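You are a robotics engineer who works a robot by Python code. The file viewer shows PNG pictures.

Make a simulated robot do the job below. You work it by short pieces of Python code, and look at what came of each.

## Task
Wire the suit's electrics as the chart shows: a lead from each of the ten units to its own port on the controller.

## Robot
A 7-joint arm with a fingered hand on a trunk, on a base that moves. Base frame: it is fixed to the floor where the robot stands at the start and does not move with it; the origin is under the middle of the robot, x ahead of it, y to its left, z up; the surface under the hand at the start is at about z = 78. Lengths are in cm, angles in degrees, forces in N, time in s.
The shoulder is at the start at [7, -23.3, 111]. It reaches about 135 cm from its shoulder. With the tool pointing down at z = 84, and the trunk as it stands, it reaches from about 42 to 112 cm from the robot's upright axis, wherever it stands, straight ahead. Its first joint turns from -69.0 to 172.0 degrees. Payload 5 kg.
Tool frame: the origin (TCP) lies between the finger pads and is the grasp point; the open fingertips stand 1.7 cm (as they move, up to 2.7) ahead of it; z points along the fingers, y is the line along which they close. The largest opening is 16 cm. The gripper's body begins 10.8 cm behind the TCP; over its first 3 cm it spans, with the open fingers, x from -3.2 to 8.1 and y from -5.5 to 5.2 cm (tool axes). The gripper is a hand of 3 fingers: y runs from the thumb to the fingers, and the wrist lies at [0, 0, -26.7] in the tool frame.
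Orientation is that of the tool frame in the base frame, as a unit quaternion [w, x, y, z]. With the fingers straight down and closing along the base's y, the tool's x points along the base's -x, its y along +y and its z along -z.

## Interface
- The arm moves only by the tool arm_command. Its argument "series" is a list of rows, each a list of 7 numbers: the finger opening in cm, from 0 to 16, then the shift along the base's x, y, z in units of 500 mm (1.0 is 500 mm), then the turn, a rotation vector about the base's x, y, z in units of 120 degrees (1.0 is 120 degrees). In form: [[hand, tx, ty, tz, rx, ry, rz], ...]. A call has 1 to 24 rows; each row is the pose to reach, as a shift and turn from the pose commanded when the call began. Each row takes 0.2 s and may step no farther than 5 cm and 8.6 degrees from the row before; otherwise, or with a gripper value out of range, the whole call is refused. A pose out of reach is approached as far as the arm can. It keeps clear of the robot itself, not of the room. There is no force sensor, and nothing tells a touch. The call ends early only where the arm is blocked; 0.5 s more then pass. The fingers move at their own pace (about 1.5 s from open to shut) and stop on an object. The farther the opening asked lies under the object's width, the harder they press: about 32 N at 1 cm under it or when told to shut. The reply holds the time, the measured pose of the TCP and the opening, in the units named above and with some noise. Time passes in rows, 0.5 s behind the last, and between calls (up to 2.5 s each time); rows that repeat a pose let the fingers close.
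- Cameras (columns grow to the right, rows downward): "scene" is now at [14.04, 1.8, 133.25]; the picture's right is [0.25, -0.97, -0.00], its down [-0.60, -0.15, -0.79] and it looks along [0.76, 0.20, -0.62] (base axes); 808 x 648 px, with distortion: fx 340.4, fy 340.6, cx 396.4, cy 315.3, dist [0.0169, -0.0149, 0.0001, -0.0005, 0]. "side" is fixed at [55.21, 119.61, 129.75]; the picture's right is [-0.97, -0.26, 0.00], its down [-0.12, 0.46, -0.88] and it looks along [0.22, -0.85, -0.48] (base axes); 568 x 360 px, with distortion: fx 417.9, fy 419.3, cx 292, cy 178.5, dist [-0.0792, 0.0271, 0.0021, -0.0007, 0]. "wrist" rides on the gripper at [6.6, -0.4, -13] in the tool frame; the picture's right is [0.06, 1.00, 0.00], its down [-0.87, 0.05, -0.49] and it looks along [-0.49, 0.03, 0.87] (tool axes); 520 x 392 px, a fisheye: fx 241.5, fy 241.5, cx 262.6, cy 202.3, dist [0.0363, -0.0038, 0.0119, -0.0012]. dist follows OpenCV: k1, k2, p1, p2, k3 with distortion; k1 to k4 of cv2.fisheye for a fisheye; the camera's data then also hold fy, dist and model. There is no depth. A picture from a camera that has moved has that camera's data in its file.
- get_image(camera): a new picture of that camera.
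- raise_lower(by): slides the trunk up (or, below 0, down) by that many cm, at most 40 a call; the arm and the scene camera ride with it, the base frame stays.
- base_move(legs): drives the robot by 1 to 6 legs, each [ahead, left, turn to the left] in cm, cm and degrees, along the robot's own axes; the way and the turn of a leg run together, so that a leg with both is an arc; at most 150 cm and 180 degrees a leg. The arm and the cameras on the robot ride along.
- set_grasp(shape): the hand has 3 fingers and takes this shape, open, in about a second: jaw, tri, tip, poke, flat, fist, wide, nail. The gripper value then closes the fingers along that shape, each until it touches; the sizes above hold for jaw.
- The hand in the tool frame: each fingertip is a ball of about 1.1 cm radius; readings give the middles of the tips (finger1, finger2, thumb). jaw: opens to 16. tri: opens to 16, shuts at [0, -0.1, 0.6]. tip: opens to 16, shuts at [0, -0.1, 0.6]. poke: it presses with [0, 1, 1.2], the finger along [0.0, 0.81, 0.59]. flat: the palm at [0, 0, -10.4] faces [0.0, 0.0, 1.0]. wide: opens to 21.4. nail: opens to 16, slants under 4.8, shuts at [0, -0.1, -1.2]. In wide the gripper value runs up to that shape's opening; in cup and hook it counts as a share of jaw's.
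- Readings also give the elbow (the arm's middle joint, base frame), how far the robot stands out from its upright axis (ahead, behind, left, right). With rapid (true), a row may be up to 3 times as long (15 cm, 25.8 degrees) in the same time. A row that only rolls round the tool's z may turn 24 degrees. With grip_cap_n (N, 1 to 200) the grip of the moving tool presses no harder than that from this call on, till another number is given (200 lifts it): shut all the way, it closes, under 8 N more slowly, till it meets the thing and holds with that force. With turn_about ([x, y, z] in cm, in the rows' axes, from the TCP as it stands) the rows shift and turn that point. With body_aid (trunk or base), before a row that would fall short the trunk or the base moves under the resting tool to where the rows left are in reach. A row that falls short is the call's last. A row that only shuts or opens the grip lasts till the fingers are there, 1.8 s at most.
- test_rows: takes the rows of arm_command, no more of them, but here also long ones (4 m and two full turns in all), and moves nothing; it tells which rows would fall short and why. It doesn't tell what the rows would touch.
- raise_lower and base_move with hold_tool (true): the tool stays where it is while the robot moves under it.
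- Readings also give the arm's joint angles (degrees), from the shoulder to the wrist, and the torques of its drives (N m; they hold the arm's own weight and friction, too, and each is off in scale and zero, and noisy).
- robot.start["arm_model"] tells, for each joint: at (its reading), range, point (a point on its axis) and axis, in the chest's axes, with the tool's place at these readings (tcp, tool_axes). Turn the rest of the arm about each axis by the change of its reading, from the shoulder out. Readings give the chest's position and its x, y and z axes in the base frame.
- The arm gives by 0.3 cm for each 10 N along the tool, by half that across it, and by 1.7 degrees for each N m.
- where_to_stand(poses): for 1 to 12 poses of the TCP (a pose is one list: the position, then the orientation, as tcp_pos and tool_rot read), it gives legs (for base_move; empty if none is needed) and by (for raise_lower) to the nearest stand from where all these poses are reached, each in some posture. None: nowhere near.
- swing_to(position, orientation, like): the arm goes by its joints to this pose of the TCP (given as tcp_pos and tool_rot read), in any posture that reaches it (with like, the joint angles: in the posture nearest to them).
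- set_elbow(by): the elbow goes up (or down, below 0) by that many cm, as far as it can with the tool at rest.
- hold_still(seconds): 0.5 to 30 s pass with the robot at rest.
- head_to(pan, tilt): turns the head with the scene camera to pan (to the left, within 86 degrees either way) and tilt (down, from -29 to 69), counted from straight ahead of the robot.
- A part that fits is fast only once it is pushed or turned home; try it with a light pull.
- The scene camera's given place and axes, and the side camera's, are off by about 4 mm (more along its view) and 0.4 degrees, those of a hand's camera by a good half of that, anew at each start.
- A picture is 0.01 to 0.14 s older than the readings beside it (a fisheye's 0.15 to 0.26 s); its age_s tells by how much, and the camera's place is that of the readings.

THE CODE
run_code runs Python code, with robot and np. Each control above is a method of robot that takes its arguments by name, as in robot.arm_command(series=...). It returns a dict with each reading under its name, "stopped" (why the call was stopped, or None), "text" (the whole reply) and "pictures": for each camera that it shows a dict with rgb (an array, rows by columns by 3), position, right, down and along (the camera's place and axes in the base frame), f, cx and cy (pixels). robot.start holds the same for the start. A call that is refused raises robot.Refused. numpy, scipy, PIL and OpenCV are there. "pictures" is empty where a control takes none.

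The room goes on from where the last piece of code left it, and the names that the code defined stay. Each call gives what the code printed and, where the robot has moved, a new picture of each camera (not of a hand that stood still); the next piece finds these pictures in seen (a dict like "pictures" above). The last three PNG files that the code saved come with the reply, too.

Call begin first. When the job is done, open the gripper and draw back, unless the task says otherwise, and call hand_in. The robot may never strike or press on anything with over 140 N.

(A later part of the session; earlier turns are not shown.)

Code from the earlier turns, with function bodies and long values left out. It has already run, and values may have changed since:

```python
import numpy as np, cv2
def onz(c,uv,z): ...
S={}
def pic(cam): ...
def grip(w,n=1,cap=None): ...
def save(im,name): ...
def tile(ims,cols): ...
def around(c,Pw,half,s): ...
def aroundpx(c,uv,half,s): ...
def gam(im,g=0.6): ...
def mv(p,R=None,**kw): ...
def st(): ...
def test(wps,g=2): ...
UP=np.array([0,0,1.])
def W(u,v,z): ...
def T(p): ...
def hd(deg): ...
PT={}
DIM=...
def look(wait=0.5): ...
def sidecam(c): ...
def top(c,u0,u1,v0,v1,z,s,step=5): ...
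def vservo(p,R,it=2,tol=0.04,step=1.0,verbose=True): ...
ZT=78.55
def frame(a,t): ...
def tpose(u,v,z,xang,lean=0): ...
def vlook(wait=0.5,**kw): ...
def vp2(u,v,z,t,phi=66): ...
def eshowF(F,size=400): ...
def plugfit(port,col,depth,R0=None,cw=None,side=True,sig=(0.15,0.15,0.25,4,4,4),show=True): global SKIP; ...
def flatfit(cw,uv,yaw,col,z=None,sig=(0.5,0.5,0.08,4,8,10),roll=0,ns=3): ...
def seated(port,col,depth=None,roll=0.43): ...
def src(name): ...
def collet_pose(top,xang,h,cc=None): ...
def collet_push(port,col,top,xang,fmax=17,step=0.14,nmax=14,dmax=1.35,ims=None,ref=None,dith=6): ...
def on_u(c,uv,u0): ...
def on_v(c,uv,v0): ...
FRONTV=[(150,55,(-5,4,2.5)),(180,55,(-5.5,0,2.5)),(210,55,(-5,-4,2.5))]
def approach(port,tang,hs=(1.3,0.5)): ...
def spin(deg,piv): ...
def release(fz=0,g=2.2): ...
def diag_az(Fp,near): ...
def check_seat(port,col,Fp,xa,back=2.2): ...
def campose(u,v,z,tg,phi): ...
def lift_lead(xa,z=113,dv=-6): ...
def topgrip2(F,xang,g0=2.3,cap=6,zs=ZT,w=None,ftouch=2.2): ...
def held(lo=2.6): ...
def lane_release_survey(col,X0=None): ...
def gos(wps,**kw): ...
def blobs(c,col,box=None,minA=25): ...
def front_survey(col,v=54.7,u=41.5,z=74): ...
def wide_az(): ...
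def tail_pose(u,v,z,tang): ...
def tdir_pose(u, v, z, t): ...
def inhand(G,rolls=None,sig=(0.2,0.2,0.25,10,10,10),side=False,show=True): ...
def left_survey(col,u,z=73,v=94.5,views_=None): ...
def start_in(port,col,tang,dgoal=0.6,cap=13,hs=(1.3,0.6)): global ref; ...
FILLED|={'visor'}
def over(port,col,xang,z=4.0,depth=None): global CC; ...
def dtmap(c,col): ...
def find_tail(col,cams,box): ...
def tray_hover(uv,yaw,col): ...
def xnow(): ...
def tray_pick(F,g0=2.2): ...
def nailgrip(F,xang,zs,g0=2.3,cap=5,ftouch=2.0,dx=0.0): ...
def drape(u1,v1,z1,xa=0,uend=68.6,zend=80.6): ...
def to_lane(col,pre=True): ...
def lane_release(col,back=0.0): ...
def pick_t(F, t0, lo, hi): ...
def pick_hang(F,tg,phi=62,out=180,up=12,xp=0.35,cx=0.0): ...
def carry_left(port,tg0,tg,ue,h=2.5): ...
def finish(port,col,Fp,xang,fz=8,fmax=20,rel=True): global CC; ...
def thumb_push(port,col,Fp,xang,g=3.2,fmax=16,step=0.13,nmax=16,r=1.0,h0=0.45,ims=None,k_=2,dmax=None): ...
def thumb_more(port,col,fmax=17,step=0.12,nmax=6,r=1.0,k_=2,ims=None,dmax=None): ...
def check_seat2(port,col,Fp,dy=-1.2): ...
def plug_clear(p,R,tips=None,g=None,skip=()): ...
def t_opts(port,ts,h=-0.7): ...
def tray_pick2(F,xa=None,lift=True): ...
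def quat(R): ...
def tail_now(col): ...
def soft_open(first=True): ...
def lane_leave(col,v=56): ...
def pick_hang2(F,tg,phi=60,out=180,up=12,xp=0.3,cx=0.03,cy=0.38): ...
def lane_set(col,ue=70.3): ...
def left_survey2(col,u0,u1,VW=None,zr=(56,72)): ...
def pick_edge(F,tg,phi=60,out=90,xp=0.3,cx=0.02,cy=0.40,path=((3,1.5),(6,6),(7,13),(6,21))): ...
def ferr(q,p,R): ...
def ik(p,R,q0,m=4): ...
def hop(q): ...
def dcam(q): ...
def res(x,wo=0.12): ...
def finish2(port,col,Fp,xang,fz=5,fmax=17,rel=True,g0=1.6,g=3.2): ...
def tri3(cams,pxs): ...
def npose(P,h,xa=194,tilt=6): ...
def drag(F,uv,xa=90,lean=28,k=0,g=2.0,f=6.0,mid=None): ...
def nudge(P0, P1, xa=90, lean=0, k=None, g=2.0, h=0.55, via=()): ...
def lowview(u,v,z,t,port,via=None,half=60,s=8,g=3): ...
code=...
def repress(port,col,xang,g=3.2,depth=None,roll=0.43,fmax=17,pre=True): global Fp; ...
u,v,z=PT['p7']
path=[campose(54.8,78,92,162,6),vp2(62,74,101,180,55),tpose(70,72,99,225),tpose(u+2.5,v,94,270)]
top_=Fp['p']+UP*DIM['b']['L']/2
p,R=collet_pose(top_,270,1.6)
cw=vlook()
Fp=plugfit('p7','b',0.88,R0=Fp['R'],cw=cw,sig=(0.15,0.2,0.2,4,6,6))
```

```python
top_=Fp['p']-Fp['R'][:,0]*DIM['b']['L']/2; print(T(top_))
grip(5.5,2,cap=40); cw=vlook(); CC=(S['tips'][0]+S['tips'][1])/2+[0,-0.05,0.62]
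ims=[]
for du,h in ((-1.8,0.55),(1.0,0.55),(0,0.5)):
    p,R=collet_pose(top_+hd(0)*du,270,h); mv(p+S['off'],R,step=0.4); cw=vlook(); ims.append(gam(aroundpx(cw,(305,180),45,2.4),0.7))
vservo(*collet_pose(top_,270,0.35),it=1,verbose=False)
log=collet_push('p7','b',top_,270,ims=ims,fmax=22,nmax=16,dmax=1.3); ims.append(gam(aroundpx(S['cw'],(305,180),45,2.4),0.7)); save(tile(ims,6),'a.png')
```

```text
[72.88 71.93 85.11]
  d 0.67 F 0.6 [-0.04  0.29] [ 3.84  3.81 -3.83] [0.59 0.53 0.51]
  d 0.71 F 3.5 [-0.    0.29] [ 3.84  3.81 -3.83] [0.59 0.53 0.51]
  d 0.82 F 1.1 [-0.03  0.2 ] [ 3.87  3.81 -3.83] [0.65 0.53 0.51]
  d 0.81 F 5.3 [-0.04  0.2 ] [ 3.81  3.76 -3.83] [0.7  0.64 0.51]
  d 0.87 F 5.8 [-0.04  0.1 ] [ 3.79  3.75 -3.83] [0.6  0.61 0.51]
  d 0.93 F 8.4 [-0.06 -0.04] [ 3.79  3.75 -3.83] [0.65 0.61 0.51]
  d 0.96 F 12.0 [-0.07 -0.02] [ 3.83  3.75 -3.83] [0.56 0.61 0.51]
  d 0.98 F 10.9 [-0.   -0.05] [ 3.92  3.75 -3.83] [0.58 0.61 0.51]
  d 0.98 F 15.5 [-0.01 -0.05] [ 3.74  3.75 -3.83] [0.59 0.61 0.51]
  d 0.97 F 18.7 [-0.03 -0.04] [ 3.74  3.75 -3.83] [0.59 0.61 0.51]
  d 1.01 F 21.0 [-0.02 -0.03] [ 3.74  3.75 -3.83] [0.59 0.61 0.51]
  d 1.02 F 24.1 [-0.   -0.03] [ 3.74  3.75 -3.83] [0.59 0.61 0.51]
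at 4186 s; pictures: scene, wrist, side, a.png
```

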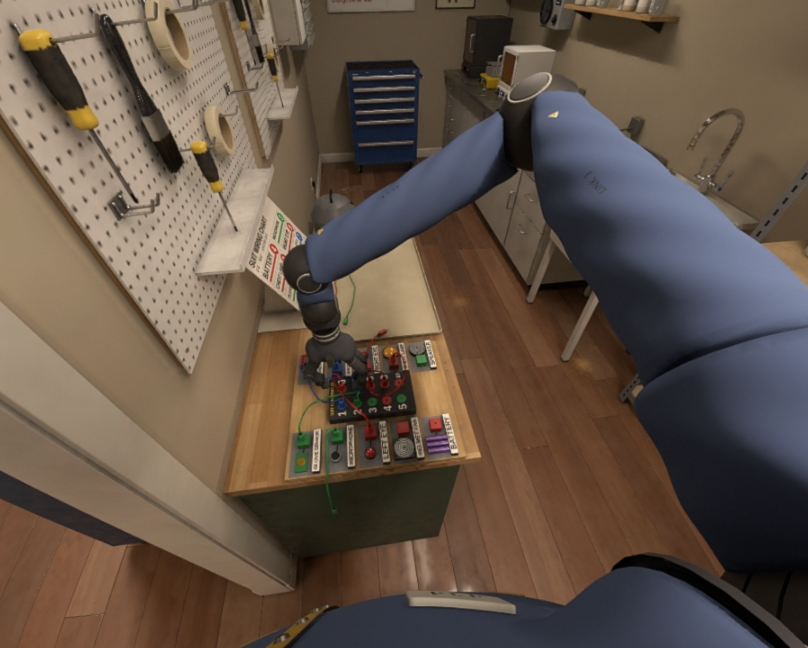

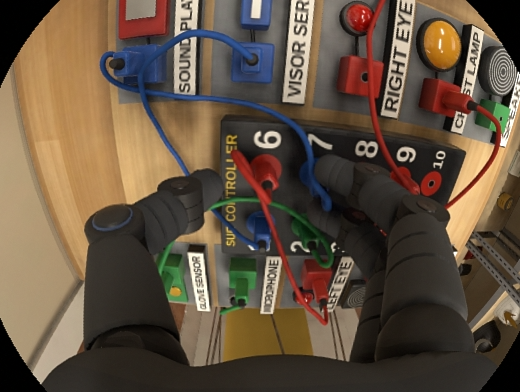

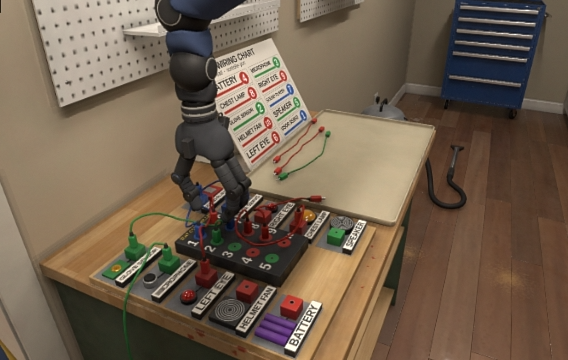

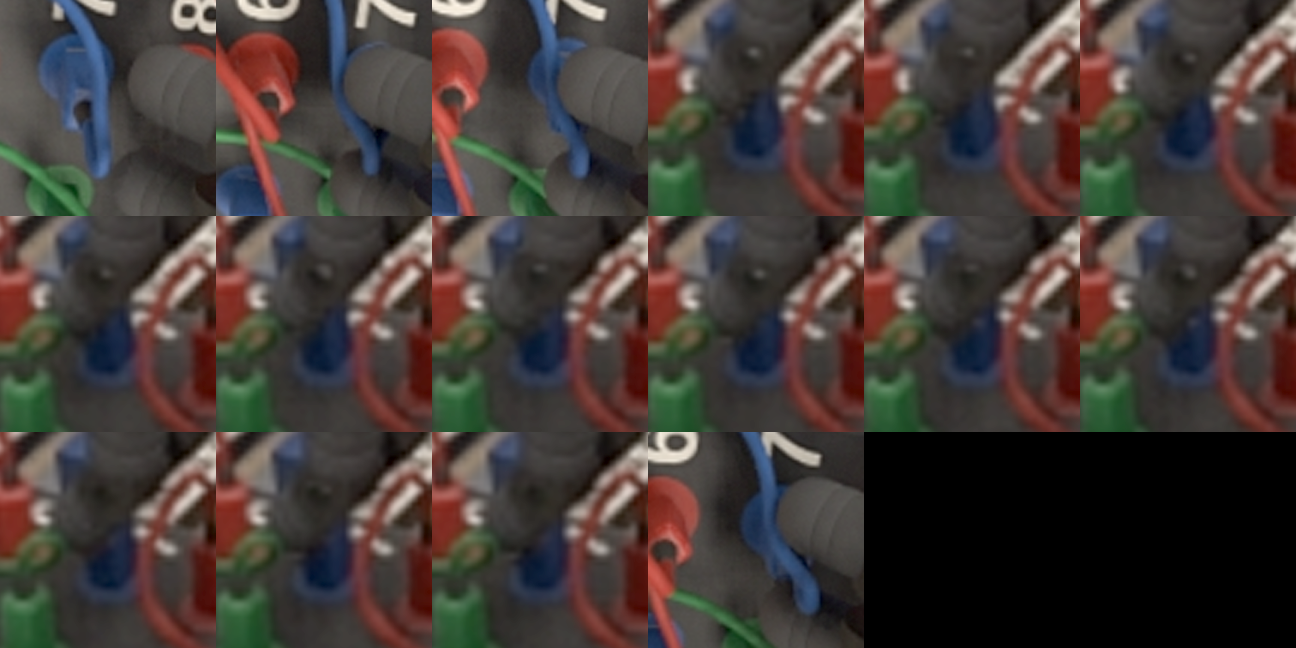

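```python
mv(S['cp']+UP*0.7,step=0.25); mv(S['cp']+UP*0.4-hd(0)*2.0,step=0.4); mv(S['cp']+UP*1.0,step=0.5); cw=vlook()
Fp=plugfit('p7','b',0.95,R0=frame(-UP,hd(0.43)),cw=cw,sig=(0.15,0.2,0.2,4,6,6)); save(tile([gam(aroundpx(cw,(290,175),60,3),0.7)]+eshowF(Fp,360),3),'b.png')
gos([(S['cp']+UP*9,S['cR']),tpose(68,73,100,225),tpose(64,74,101,185)],step=1.8,astep=4)
cw=lowview(54.8,78.2,84.0,160,'p7',via=[vp2(61,75,101,165,50)],half=50,s=9)
```

```text
depth 0.96 axis [ 0.03 -0.05 -1.  ] n [ 1.   -0.02  0.03] [101, 26] sdz 0.06
1.01 {'p9': 3.7, 'p8': 4.1, 'p2': 4.17}
at 4206 s; pictures: scene, wrist, side, b.png, a.png
```

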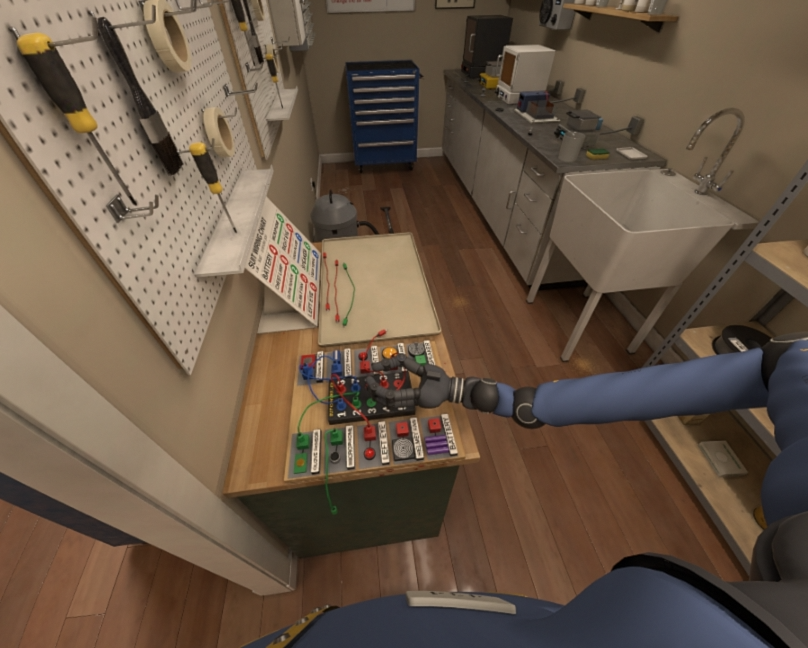

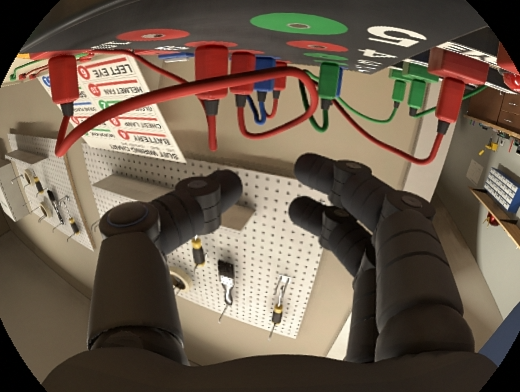

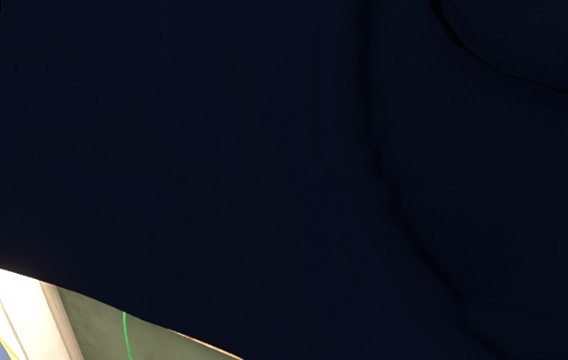

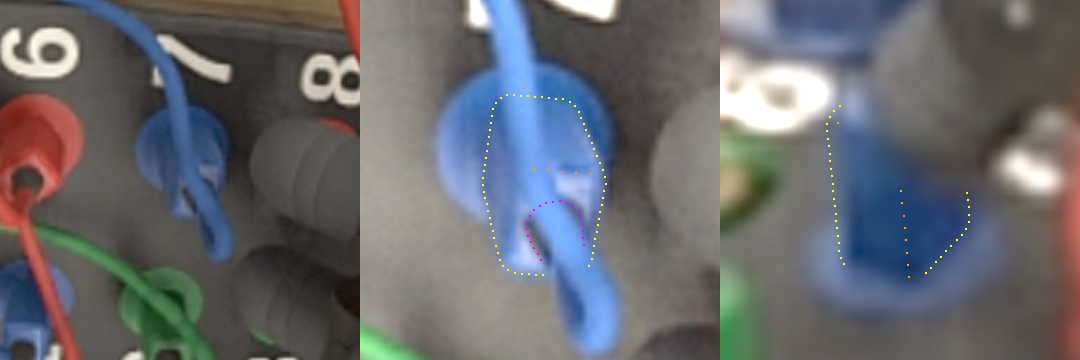

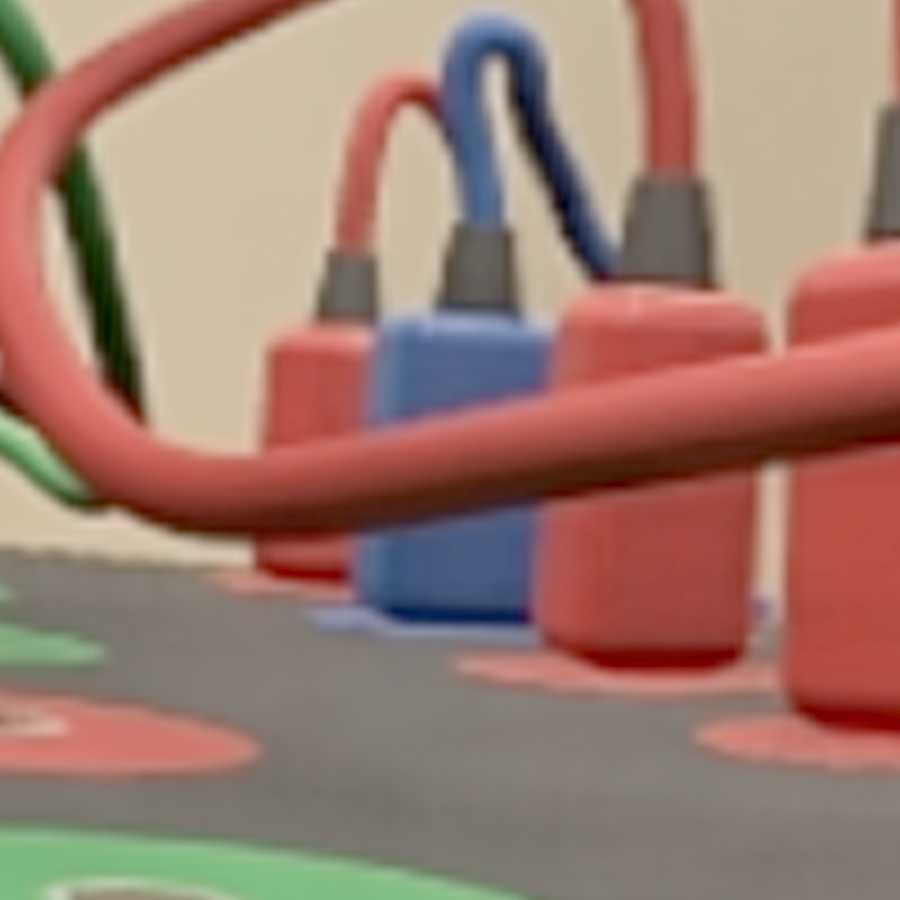

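```python
gos([campose(54.8,78,92,162,6),vp2(61,72,101,175,55),tpose(62,54,97,205),tpose(62.5,49.5,86,215)],g=3.2,step=1.8,astep=4); cw=look(0.8)
px,r_=blobs(cw,'r',(215,110,320,215)); X=T(onz(cw,np.array([px],float),ZT+0.7)[0]); print(px,r_,X)
out=[flatfit(cw,X[:2],yaw,'r',sig=(0.6,0.6,0.25,15,10,12),ns=3) for yaw in (200,220,240)]; F=max(out,key=lambda F:F['score']); print(T(F['R'][:,1]))
save(tile([eshowF(F,400)[0],top(cw,56,70,43,57,ZT+0.6,28.5,step=2)],2),'a.png')
```

```text
(265.0, 167.0) 7.639999866485596 [63.43 50.12 79.25]
 flat [63.53 50.17 79.07] yaw -150.4 pitch -2.4 [129] rms 0.17 108.3
 flat [63.53 50.16 79.08] yaw -150.4 pitch -2.2 [129] rms 0.17 108.2
 flat [63.48 50.15 79.18] yaw -149.9 pitch 0.1 [129] rms 0.22 104.3
[ 0.49 -0.87 -0.  ]
at 4217 s; pictures: scene, wrist, side, a.png
```

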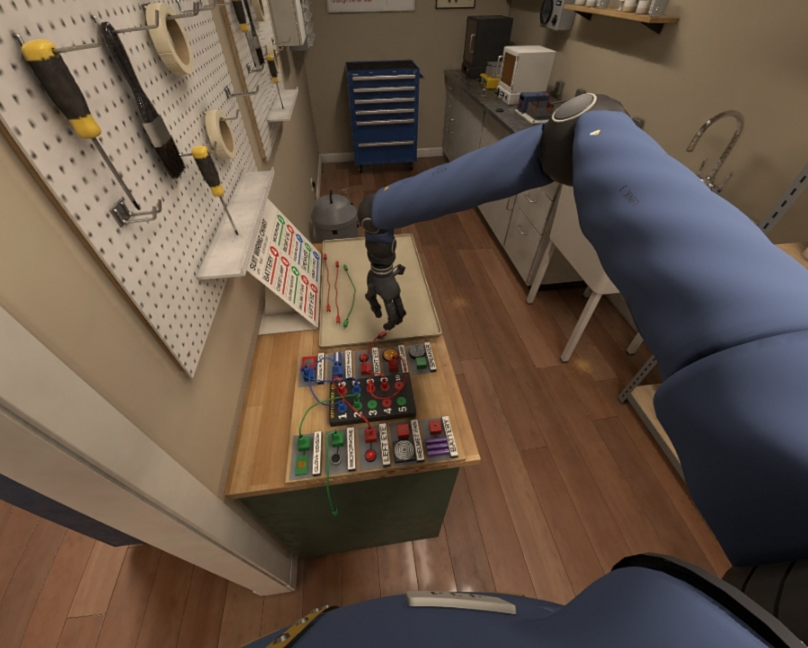

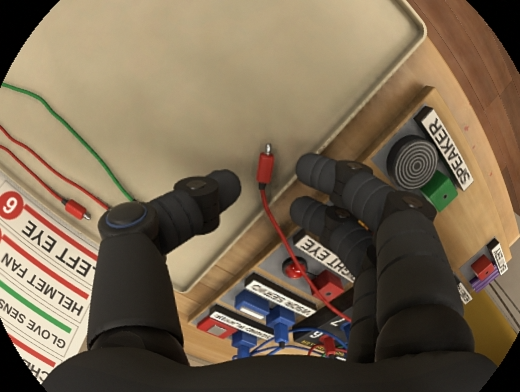

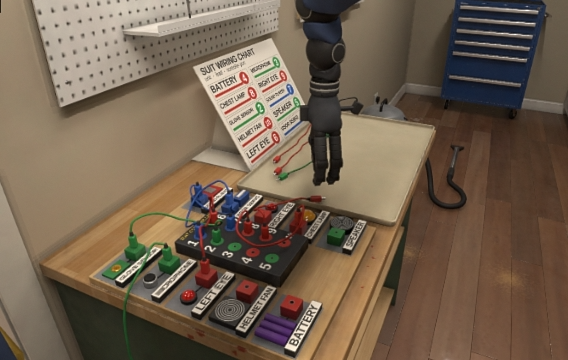

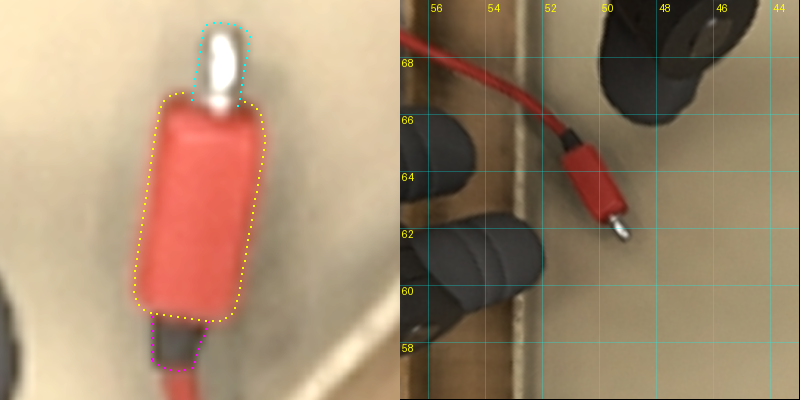

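```python
path=[tpose(64,48,90,140),tpose(65,48,86,65)]; print(test(path)[:60]); gos(path,g=6.5,step=1.8,astep=5)
nudge((60.9,50.7),(63.4,47.9),xa=65,k=2,g=6.5,h=0.2,via=[(62.0,49.4)])
gos([tpose(65,48.5,86,140),tpose(65,48.5,86,215),tpose(65,48.8,85,265)],g=3.2,step=1.8,astep=5); cw=look(0.8)
px,r_=blobs(cw,'r',(215,110,320,215)); X=T(onz(cw,np.array([px],float),ZT+0.7)[0]); print(px,r_,X)
out=[flatfit(cw,X[:2],yaw,'r',sig=(0.6,0.6,0.15,15,10,12),ns=3) for yaw in (240,265,290)]; F=max(out,key=lambda F:F['score']); print(T(F['R'][:,1]))
save(tile([eshowF(F,400)[0],top(cw,58,72,42,56,ZT+0.6,28.5,step=2)],2),'a.png')
```

```text
every row is in reach
fingertips at the last pose, as now be
(261.0, 156.0) 8.054300308227539 [65.37 48.52 79.25]
 flat [65.44 48.79 79.05] yaw -110.6 pitch 2.0 [138] rms 0.19 112.8
 flat [65.44 48.79 79.05] yaw -110.5 pitch 2.2 [139] rms 0.20 111.3
 flat [65.43 48.78 79.06] yaw -110.5 pitch 2.1 [139] rms 0.20 101.8
[ 0.93 -0.35 -0.04]
at 4247 s; pictures: scene, wrist, side, b.png, a.png
```

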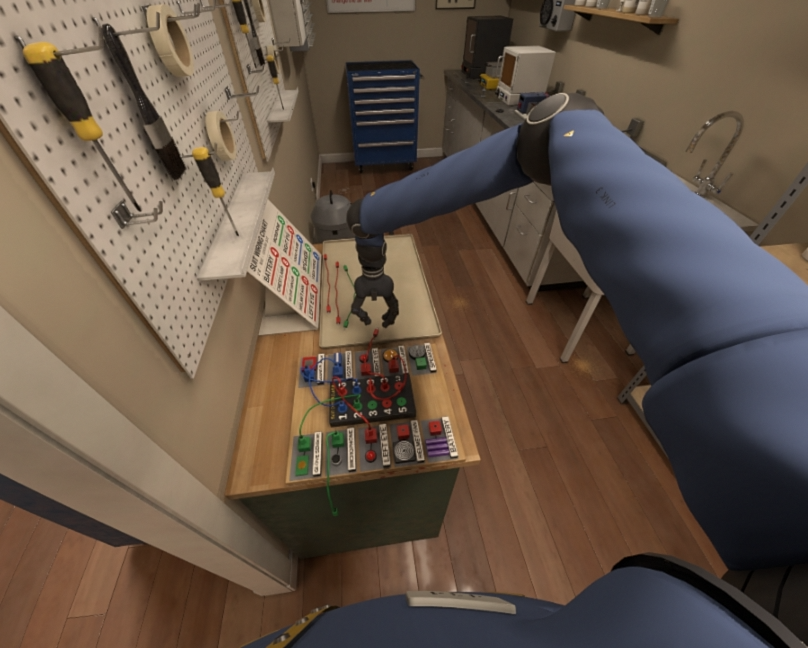

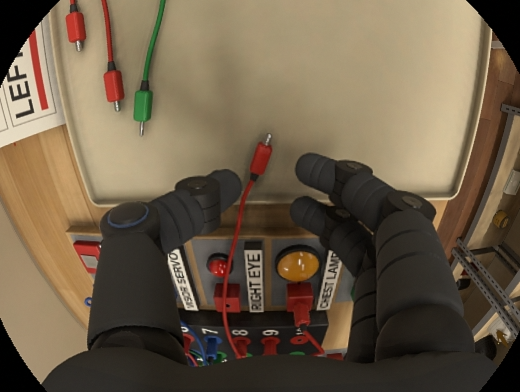

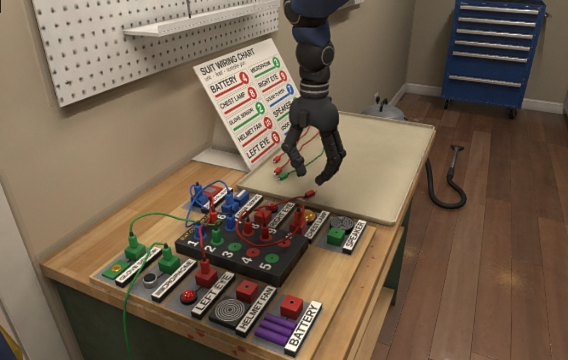

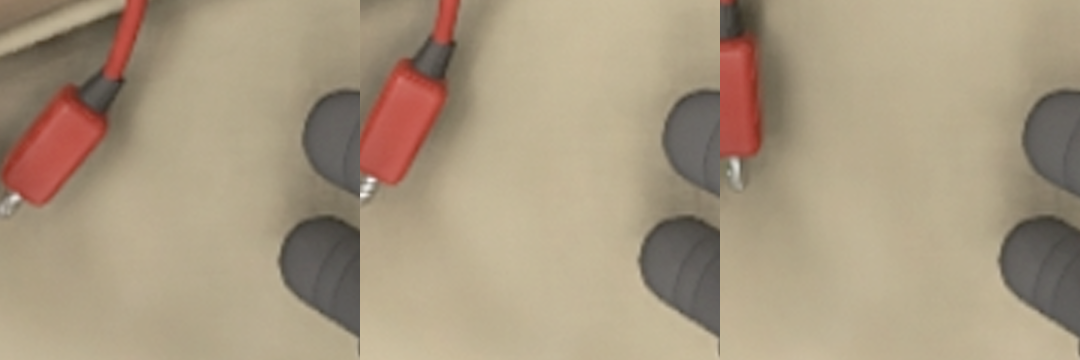

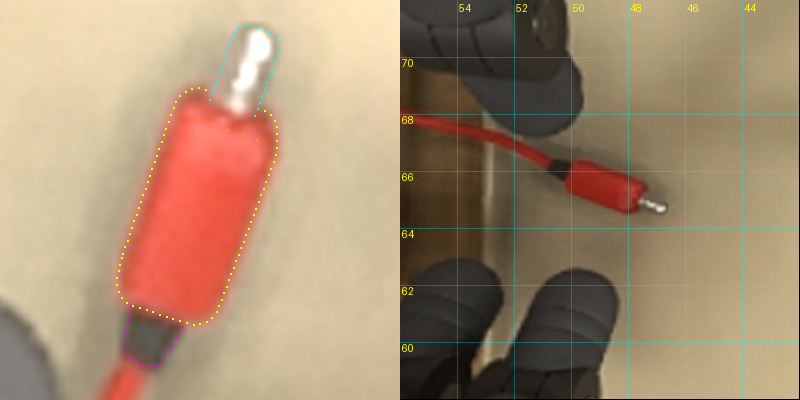

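```python
import time
print(FILLED)
st()
print(F)
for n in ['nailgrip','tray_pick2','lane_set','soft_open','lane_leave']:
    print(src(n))
```

```text
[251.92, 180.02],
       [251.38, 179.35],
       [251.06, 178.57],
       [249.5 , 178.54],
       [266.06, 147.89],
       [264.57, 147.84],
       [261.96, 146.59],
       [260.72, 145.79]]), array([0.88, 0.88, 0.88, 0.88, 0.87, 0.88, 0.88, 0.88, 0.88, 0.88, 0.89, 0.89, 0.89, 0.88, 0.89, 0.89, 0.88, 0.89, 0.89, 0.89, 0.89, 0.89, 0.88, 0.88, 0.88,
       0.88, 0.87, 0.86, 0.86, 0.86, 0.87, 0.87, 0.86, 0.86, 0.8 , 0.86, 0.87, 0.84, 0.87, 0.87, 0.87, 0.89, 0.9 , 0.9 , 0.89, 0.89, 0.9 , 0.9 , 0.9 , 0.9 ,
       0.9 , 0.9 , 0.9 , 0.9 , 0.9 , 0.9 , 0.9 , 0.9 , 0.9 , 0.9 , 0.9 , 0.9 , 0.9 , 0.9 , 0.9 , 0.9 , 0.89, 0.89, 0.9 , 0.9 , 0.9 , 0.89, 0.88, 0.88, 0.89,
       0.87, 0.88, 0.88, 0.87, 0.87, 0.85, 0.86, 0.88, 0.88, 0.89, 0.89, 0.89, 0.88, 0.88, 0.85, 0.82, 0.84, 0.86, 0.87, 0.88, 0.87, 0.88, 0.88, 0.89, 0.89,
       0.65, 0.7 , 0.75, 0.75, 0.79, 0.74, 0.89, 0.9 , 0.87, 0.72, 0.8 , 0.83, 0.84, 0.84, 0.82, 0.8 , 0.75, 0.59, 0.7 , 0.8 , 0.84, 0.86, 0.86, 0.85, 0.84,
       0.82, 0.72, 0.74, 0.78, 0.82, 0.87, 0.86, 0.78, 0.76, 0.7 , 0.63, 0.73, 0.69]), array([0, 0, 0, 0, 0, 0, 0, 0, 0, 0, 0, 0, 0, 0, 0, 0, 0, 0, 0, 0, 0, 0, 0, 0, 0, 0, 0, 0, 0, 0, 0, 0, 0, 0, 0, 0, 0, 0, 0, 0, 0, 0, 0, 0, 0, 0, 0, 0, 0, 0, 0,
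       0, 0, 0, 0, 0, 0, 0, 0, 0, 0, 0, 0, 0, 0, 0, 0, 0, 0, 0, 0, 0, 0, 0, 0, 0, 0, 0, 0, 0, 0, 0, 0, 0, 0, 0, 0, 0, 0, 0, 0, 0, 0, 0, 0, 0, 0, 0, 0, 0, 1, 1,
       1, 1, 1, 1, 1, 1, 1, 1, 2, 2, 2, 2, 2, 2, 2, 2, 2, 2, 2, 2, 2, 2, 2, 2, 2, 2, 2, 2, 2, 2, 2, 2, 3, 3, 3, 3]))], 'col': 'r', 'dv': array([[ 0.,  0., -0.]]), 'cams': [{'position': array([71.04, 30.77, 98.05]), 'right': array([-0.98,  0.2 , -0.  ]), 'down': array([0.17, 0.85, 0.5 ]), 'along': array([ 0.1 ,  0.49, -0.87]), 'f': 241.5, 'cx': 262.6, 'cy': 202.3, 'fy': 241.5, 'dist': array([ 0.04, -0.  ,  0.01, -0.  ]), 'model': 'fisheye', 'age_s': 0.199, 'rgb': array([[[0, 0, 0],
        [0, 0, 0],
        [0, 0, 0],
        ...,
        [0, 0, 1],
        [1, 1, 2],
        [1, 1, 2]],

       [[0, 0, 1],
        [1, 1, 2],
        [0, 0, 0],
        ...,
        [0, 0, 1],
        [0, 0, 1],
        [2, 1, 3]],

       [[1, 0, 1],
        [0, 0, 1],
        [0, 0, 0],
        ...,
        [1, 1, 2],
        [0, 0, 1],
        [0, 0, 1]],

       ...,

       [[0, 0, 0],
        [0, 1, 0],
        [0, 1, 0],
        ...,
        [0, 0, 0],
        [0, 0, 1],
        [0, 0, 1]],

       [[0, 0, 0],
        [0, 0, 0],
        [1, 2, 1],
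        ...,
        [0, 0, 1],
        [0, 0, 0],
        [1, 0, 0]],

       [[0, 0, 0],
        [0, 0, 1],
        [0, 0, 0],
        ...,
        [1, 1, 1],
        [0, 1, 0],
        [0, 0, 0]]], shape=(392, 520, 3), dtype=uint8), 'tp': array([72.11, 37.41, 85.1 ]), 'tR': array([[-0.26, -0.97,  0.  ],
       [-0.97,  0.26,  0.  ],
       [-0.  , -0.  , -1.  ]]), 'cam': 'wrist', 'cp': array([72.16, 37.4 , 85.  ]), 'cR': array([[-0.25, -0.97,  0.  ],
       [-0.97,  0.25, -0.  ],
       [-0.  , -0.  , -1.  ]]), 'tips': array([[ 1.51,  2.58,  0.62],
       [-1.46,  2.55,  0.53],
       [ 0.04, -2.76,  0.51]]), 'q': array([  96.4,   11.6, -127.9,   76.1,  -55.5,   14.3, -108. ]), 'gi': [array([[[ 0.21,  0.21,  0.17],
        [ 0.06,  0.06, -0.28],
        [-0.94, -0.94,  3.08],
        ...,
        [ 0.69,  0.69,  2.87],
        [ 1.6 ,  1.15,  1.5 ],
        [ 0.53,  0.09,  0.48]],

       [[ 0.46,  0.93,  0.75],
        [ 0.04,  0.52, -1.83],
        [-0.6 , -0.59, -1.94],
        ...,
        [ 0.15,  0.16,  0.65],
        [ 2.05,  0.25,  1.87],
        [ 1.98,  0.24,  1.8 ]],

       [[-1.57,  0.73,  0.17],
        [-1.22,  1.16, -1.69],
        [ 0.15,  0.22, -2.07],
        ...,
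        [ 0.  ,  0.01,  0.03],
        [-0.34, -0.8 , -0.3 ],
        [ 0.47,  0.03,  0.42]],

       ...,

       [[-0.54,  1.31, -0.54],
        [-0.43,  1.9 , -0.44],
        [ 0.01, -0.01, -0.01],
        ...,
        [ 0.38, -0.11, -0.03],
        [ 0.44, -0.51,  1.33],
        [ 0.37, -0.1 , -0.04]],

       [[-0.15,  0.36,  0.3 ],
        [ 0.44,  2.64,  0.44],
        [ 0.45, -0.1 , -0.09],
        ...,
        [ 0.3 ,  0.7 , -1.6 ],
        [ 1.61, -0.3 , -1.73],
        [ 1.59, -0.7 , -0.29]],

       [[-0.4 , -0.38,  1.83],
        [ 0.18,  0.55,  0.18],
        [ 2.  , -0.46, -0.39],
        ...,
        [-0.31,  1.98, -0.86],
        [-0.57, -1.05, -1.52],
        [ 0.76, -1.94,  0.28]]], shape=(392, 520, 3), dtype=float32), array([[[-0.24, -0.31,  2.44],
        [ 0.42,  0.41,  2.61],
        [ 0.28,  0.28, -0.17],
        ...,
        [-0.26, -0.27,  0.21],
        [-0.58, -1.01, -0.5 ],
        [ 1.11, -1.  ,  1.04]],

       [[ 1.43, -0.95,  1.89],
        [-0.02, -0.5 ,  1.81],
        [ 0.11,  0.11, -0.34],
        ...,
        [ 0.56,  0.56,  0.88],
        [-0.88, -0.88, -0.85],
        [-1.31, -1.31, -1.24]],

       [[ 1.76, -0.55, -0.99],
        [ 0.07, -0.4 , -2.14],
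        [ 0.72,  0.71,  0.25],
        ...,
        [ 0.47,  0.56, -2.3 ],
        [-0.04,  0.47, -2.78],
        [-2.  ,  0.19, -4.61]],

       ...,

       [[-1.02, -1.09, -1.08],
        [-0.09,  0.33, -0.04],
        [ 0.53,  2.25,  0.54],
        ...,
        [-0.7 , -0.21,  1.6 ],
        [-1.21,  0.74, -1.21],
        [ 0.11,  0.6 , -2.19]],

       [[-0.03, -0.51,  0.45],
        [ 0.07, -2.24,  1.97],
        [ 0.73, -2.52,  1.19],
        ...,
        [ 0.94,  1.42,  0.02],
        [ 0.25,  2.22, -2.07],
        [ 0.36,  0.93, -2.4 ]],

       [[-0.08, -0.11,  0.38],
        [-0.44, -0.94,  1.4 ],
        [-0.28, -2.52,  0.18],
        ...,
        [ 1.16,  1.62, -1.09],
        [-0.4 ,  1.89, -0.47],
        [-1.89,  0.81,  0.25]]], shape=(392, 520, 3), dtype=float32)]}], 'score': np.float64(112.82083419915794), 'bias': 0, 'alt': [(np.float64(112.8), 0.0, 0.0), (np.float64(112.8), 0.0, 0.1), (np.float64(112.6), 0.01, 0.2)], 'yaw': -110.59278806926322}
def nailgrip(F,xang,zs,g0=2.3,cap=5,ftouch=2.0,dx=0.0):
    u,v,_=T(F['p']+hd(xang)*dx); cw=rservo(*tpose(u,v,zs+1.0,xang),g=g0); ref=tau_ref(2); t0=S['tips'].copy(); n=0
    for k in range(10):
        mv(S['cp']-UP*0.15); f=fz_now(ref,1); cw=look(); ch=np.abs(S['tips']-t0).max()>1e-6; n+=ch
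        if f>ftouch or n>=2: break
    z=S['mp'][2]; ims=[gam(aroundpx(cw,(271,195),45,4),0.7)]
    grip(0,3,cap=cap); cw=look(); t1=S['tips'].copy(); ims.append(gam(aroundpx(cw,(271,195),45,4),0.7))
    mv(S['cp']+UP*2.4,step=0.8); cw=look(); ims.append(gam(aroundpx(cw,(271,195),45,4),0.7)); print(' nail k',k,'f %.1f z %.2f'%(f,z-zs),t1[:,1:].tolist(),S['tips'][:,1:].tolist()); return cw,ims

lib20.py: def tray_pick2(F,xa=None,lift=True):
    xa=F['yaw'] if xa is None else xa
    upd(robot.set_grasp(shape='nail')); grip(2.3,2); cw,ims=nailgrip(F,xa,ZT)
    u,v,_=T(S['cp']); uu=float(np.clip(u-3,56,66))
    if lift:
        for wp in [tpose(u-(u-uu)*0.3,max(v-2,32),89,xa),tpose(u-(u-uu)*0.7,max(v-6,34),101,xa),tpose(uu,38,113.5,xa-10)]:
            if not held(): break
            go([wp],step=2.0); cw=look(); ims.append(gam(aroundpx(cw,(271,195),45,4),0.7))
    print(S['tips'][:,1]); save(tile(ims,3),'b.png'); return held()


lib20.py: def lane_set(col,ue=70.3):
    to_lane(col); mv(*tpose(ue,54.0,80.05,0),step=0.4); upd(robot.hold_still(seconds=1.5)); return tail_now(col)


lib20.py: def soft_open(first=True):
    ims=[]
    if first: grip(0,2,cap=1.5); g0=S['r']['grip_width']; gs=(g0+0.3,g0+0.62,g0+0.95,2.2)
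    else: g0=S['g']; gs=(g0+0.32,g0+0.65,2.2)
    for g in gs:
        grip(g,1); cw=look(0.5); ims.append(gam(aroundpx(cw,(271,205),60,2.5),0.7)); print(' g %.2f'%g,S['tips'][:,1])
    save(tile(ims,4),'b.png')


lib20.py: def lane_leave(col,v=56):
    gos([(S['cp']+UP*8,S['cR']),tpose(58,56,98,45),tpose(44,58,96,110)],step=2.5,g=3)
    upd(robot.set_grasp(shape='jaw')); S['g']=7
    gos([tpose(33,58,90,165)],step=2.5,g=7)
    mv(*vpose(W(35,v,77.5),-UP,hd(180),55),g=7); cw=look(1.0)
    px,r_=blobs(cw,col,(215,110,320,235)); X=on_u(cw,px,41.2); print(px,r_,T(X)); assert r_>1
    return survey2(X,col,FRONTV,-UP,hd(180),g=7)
at 4247 s; pictures: none, as the robot has not moved
```

```python
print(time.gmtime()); st()
print({k:F[k] for k in F if k in('p','yaw','R','score')})
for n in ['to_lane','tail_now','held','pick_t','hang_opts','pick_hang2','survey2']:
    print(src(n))
print(FRONTV)
cw=look(0.5); save(gam(cw['rgb'],0.7),'a.png')
c=sidecam(); 
```

```text
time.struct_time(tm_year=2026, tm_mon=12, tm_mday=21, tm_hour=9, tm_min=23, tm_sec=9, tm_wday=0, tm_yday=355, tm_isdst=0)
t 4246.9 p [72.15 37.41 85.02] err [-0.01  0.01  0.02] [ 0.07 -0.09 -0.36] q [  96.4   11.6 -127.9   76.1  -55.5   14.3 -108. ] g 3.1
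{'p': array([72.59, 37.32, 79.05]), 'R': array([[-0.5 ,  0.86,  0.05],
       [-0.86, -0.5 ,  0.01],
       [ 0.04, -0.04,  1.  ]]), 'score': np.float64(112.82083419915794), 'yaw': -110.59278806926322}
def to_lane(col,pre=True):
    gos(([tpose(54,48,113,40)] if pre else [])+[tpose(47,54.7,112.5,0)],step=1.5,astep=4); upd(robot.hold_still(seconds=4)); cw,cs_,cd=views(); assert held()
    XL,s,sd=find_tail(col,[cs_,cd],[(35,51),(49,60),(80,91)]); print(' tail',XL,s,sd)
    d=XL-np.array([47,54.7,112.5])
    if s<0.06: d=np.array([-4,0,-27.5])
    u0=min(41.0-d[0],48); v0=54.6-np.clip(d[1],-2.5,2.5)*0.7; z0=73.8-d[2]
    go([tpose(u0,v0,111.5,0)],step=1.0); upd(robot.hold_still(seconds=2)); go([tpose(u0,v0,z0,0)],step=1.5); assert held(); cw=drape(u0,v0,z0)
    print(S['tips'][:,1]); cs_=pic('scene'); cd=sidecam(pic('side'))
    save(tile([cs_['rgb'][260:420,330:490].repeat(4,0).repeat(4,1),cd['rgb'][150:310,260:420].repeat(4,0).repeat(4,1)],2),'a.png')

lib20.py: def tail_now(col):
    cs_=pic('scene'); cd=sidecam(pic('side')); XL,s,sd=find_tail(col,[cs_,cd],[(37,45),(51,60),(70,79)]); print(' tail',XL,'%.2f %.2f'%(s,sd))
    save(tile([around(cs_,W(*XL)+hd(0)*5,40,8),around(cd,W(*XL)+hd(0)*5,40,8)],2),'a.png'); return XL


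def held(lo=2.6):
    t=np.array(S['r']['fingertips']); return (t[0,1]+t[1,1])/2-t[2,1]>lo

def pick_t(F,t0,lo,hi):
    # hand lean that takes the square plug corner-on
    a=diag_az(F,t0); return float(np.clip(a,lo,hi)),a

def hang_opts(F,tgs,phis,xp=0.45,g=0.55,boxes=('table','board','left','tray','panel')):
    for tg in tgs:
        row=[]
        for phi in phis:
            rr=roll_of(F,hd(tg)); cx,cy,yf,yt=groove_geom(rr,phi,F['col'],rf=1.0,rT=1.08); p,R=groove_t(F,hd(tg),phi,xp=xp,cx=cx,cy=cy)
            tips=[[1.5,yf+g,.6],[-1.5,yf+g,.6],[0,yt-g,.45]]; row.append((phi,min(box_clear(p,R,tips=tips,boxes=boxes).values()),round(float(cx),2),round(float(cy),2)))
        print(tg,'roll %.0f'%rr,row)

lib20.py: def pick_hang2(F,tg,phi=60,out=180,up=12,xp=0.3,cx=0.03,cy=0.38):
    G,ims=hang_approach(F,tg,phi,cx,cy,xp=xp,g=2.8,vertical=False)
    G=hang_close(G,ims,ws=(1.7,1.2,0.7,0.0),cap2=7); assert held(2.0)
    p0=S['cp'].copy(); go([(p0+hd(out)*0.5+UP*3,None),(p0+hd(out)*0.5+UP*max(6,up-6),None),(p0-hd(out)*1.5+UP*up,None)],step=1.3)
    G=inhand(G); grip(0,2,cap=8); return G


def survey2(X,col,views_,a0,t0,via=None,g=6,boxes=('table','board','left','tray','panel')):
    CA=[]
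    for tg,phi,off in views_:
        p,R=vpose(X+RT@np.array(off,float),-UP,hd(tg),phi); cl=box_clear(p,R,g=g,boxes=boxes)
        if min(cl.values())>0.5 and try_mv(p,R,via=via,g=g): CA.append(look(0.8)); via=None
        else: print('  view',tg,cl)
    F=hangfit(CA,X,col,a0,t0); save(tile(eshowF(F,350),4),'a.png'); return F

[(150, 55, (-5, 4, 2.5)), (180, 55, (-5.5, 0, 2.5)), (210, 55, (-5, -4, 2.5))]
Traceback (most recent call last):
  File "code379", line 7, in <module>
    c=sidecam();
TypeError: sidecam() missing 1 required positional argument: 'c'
at 4247 s; pictures: scene, wrist, side, a.png
```

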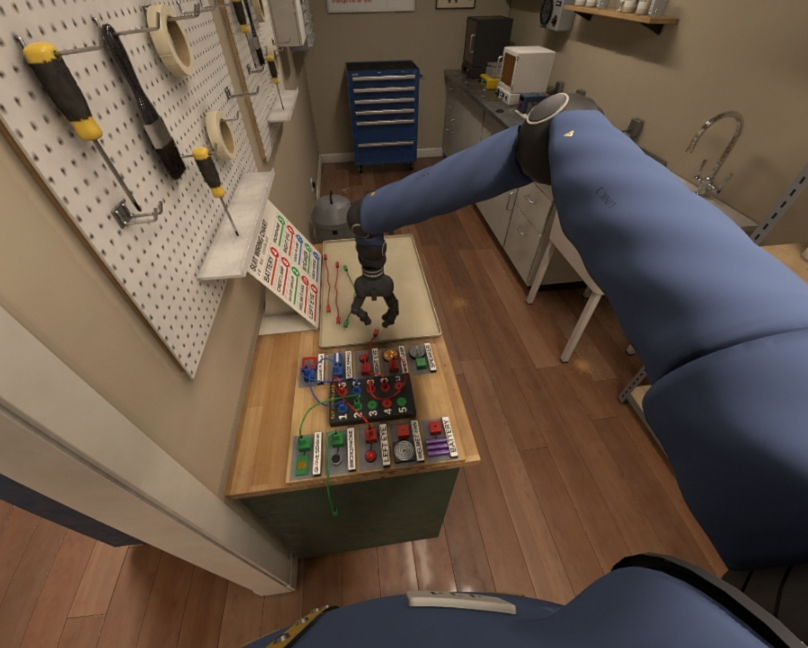

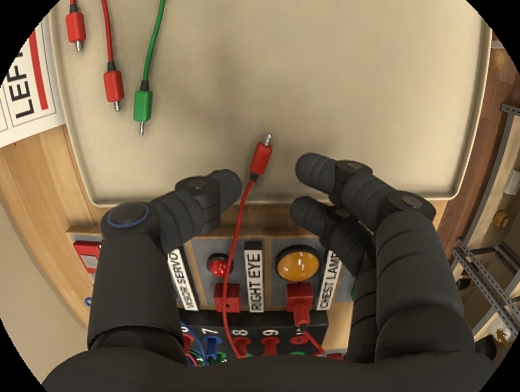

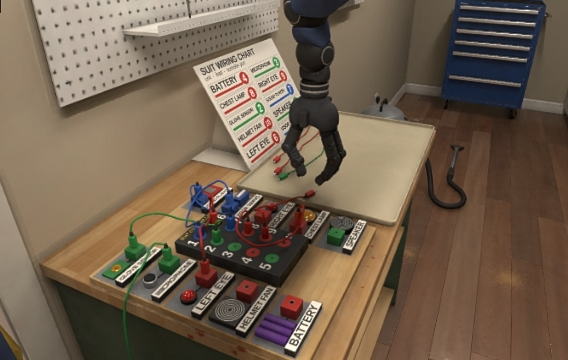

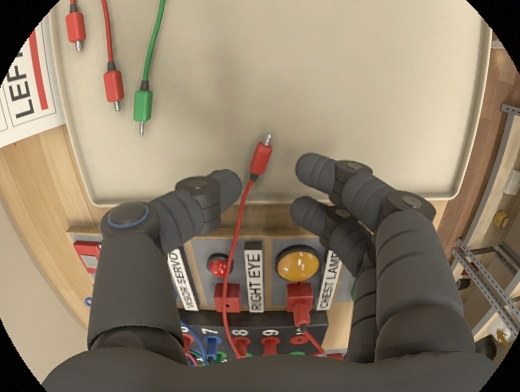

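```python
cs_=pic('scene'); cd=sidecam(pic('side'))
save(tile([around(cs_,W(67,70,83),55,7),around(cd,W(67,70,83),55,7)],2),'a.png')
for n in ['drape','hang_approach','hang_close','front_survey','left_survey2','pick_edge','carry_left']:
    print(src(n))
```

```text
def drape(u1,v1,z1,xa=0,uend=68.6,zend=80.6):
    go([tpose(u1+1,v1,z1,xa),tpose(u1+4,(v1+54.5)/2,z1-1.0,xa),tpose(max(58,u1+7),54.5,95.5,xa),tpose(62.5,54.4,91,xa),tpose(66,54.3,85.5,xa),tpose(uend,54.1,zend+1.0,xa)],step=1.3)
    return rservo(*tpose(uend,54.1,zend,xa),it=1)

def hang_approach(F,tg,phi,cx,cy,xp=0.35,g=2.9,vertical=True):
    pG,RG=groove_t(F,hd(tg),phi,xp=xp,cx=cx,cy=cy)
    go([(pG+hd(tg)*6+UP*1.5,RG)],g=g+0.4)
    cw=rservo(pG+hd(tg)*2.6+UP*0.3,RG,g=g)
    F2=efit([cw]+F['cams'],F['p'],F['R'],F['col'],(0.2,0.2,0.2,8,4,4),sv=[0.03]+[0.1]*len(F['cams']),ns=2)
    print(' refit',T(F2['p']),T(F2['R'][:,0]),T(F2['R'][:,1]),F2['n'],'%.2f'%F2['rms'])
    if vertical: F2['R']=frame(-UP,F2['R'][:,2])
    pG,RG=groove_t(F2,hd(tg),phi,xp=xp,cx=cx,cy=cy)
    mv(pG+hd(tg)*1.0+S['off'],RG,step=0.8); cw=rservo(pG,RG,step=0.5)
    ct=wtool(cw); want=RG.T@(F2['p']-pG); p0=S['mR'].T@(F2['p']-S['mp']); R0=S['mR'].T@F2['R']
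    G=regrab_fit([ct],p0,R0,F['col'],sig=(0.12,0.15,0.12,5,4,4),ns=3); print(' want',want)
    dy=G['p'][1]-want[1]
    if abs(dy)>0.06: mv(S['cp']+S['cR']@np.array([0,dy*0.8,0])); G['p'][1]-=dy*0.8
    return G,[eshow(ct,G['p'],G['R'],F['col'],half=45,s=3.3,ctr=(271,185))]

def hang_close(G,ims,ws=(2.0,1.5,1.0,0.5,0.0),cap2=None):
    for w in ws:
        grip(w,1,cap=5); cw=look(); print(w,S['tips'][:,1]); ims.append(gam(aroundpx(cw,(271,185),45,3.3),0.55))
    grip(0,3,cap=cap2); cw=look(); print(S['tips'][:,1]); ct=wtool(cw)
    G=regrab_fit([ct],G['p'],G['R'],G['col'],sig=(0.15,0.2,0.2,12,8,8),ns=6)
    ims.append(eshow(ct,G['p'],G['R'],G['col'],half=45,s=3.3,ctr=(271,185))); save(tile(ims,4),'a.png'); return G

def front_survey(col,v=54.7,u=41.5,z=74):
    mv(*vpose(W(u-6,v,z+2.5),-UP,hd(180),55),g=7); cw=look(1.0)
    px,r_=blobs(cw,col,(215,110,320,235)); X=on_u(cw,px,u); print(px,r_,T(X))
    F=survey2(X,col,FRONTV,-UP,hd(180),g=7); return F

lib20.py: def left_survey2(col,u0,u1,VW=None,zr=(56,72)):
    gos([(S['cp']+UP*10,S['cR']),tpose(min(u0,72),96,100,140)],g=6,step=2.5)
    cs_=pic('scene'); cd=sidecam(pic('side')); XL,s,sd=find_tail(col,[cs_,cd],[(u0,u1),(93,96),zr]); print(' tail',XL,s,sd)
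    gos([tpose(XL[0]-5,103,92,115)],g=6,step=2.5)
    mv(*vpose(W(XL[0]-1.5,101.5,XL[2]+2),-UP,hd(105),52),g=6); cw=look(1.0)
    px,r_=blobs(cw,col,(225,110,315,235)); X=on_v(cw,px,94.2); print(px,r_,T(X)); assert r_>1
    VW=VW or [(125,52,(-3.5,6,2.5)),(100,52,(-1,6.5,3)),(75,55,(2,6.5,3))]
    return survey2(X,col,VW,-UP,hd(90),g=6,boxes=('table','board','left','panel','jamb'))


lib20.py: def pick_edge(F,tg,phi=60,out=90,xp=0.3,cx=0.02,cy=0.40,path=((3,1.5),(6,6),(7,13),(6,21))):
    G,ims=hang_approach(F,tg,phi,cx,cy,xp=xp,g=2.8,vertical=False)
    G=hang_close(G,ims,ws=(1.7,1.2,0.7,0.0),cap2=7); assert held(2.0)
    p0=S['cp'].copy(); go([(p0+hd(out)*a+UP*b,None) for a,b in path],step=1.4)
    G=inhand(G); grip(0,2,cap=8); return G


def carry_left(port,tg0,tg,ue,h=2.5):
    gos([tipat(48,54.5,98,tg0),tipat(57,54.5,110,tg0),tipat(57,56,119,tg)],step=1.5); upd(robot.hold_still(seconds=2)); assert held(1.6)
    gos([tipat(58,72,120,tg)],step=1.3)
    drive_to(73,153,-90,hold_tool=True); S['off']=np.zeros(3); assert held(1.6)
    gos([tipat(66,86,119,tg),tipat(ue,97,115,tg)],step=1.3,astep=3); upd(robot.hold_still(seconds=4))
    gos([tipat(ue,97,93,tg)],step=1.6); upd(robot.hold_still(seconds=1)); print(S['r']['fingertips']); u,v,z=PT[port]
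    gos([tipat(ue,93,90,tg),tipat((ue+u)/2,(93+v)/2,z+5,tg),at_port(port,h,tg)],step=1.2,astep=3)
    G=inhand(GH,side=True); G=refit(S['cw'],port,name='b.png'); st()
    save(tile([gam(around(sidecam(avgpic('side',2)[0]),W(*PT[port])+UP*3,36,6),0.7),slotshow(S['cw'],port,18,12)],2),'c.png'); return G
at 4247 s; pictures: a.png
```

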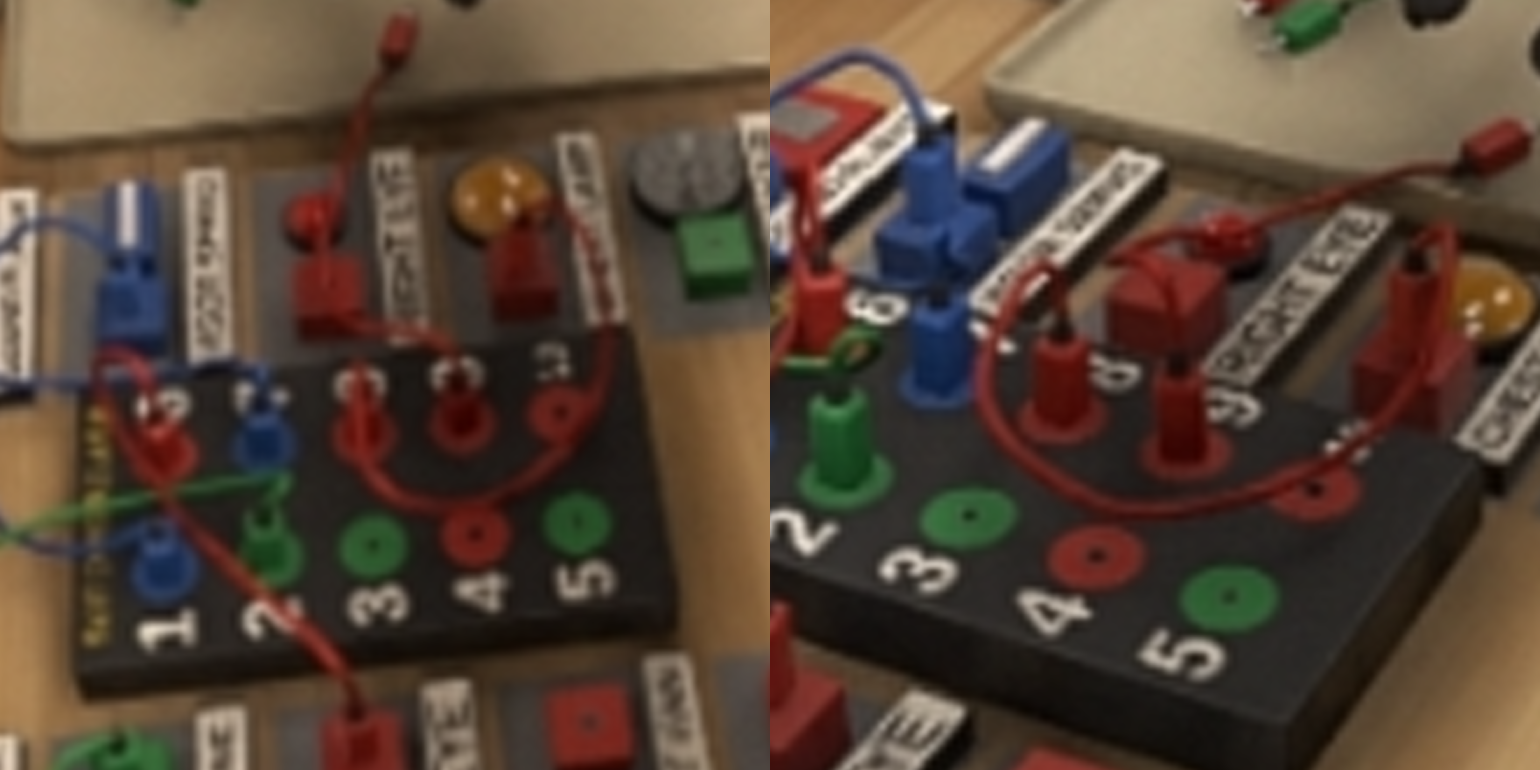

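```python
WP=[tpose(65,50,85,252),tpose(63,54,96,245),tpose(59,62,105,220),tpose(55,70,106,190),tpose(48,72,99,180),tpose(43.5,72,90,180),tpose(42,72,83,180),tpose(41.5,72,79.5,180)]
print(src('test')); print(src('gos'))
print(test(WP))
for p,R in WP:
    b=T(p-R[:,0]*1.9); print(T(p), 'boot dist %.1f'%np.linalg.norm(b-np.array([65.29,71.71,85.7])))
```

```text
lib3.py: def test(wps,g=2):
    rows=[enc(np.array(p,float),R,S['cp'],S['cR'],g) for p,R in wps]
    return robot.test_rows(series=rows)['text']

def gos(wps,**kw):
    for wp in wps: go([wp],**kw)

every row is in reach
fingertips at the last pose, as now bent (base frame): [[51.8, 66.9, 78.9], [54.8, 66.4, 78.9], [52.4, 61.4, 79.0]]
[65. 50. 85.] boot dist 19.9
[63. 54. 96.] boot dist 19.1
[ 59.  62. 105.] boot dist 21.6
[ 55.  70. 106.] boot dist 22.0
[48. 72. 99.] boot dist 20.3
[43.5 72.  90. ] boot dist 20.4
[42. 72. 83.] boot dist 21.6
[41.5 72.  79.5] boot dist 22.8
at 4247 s; pictures: scene, wrist, side
```

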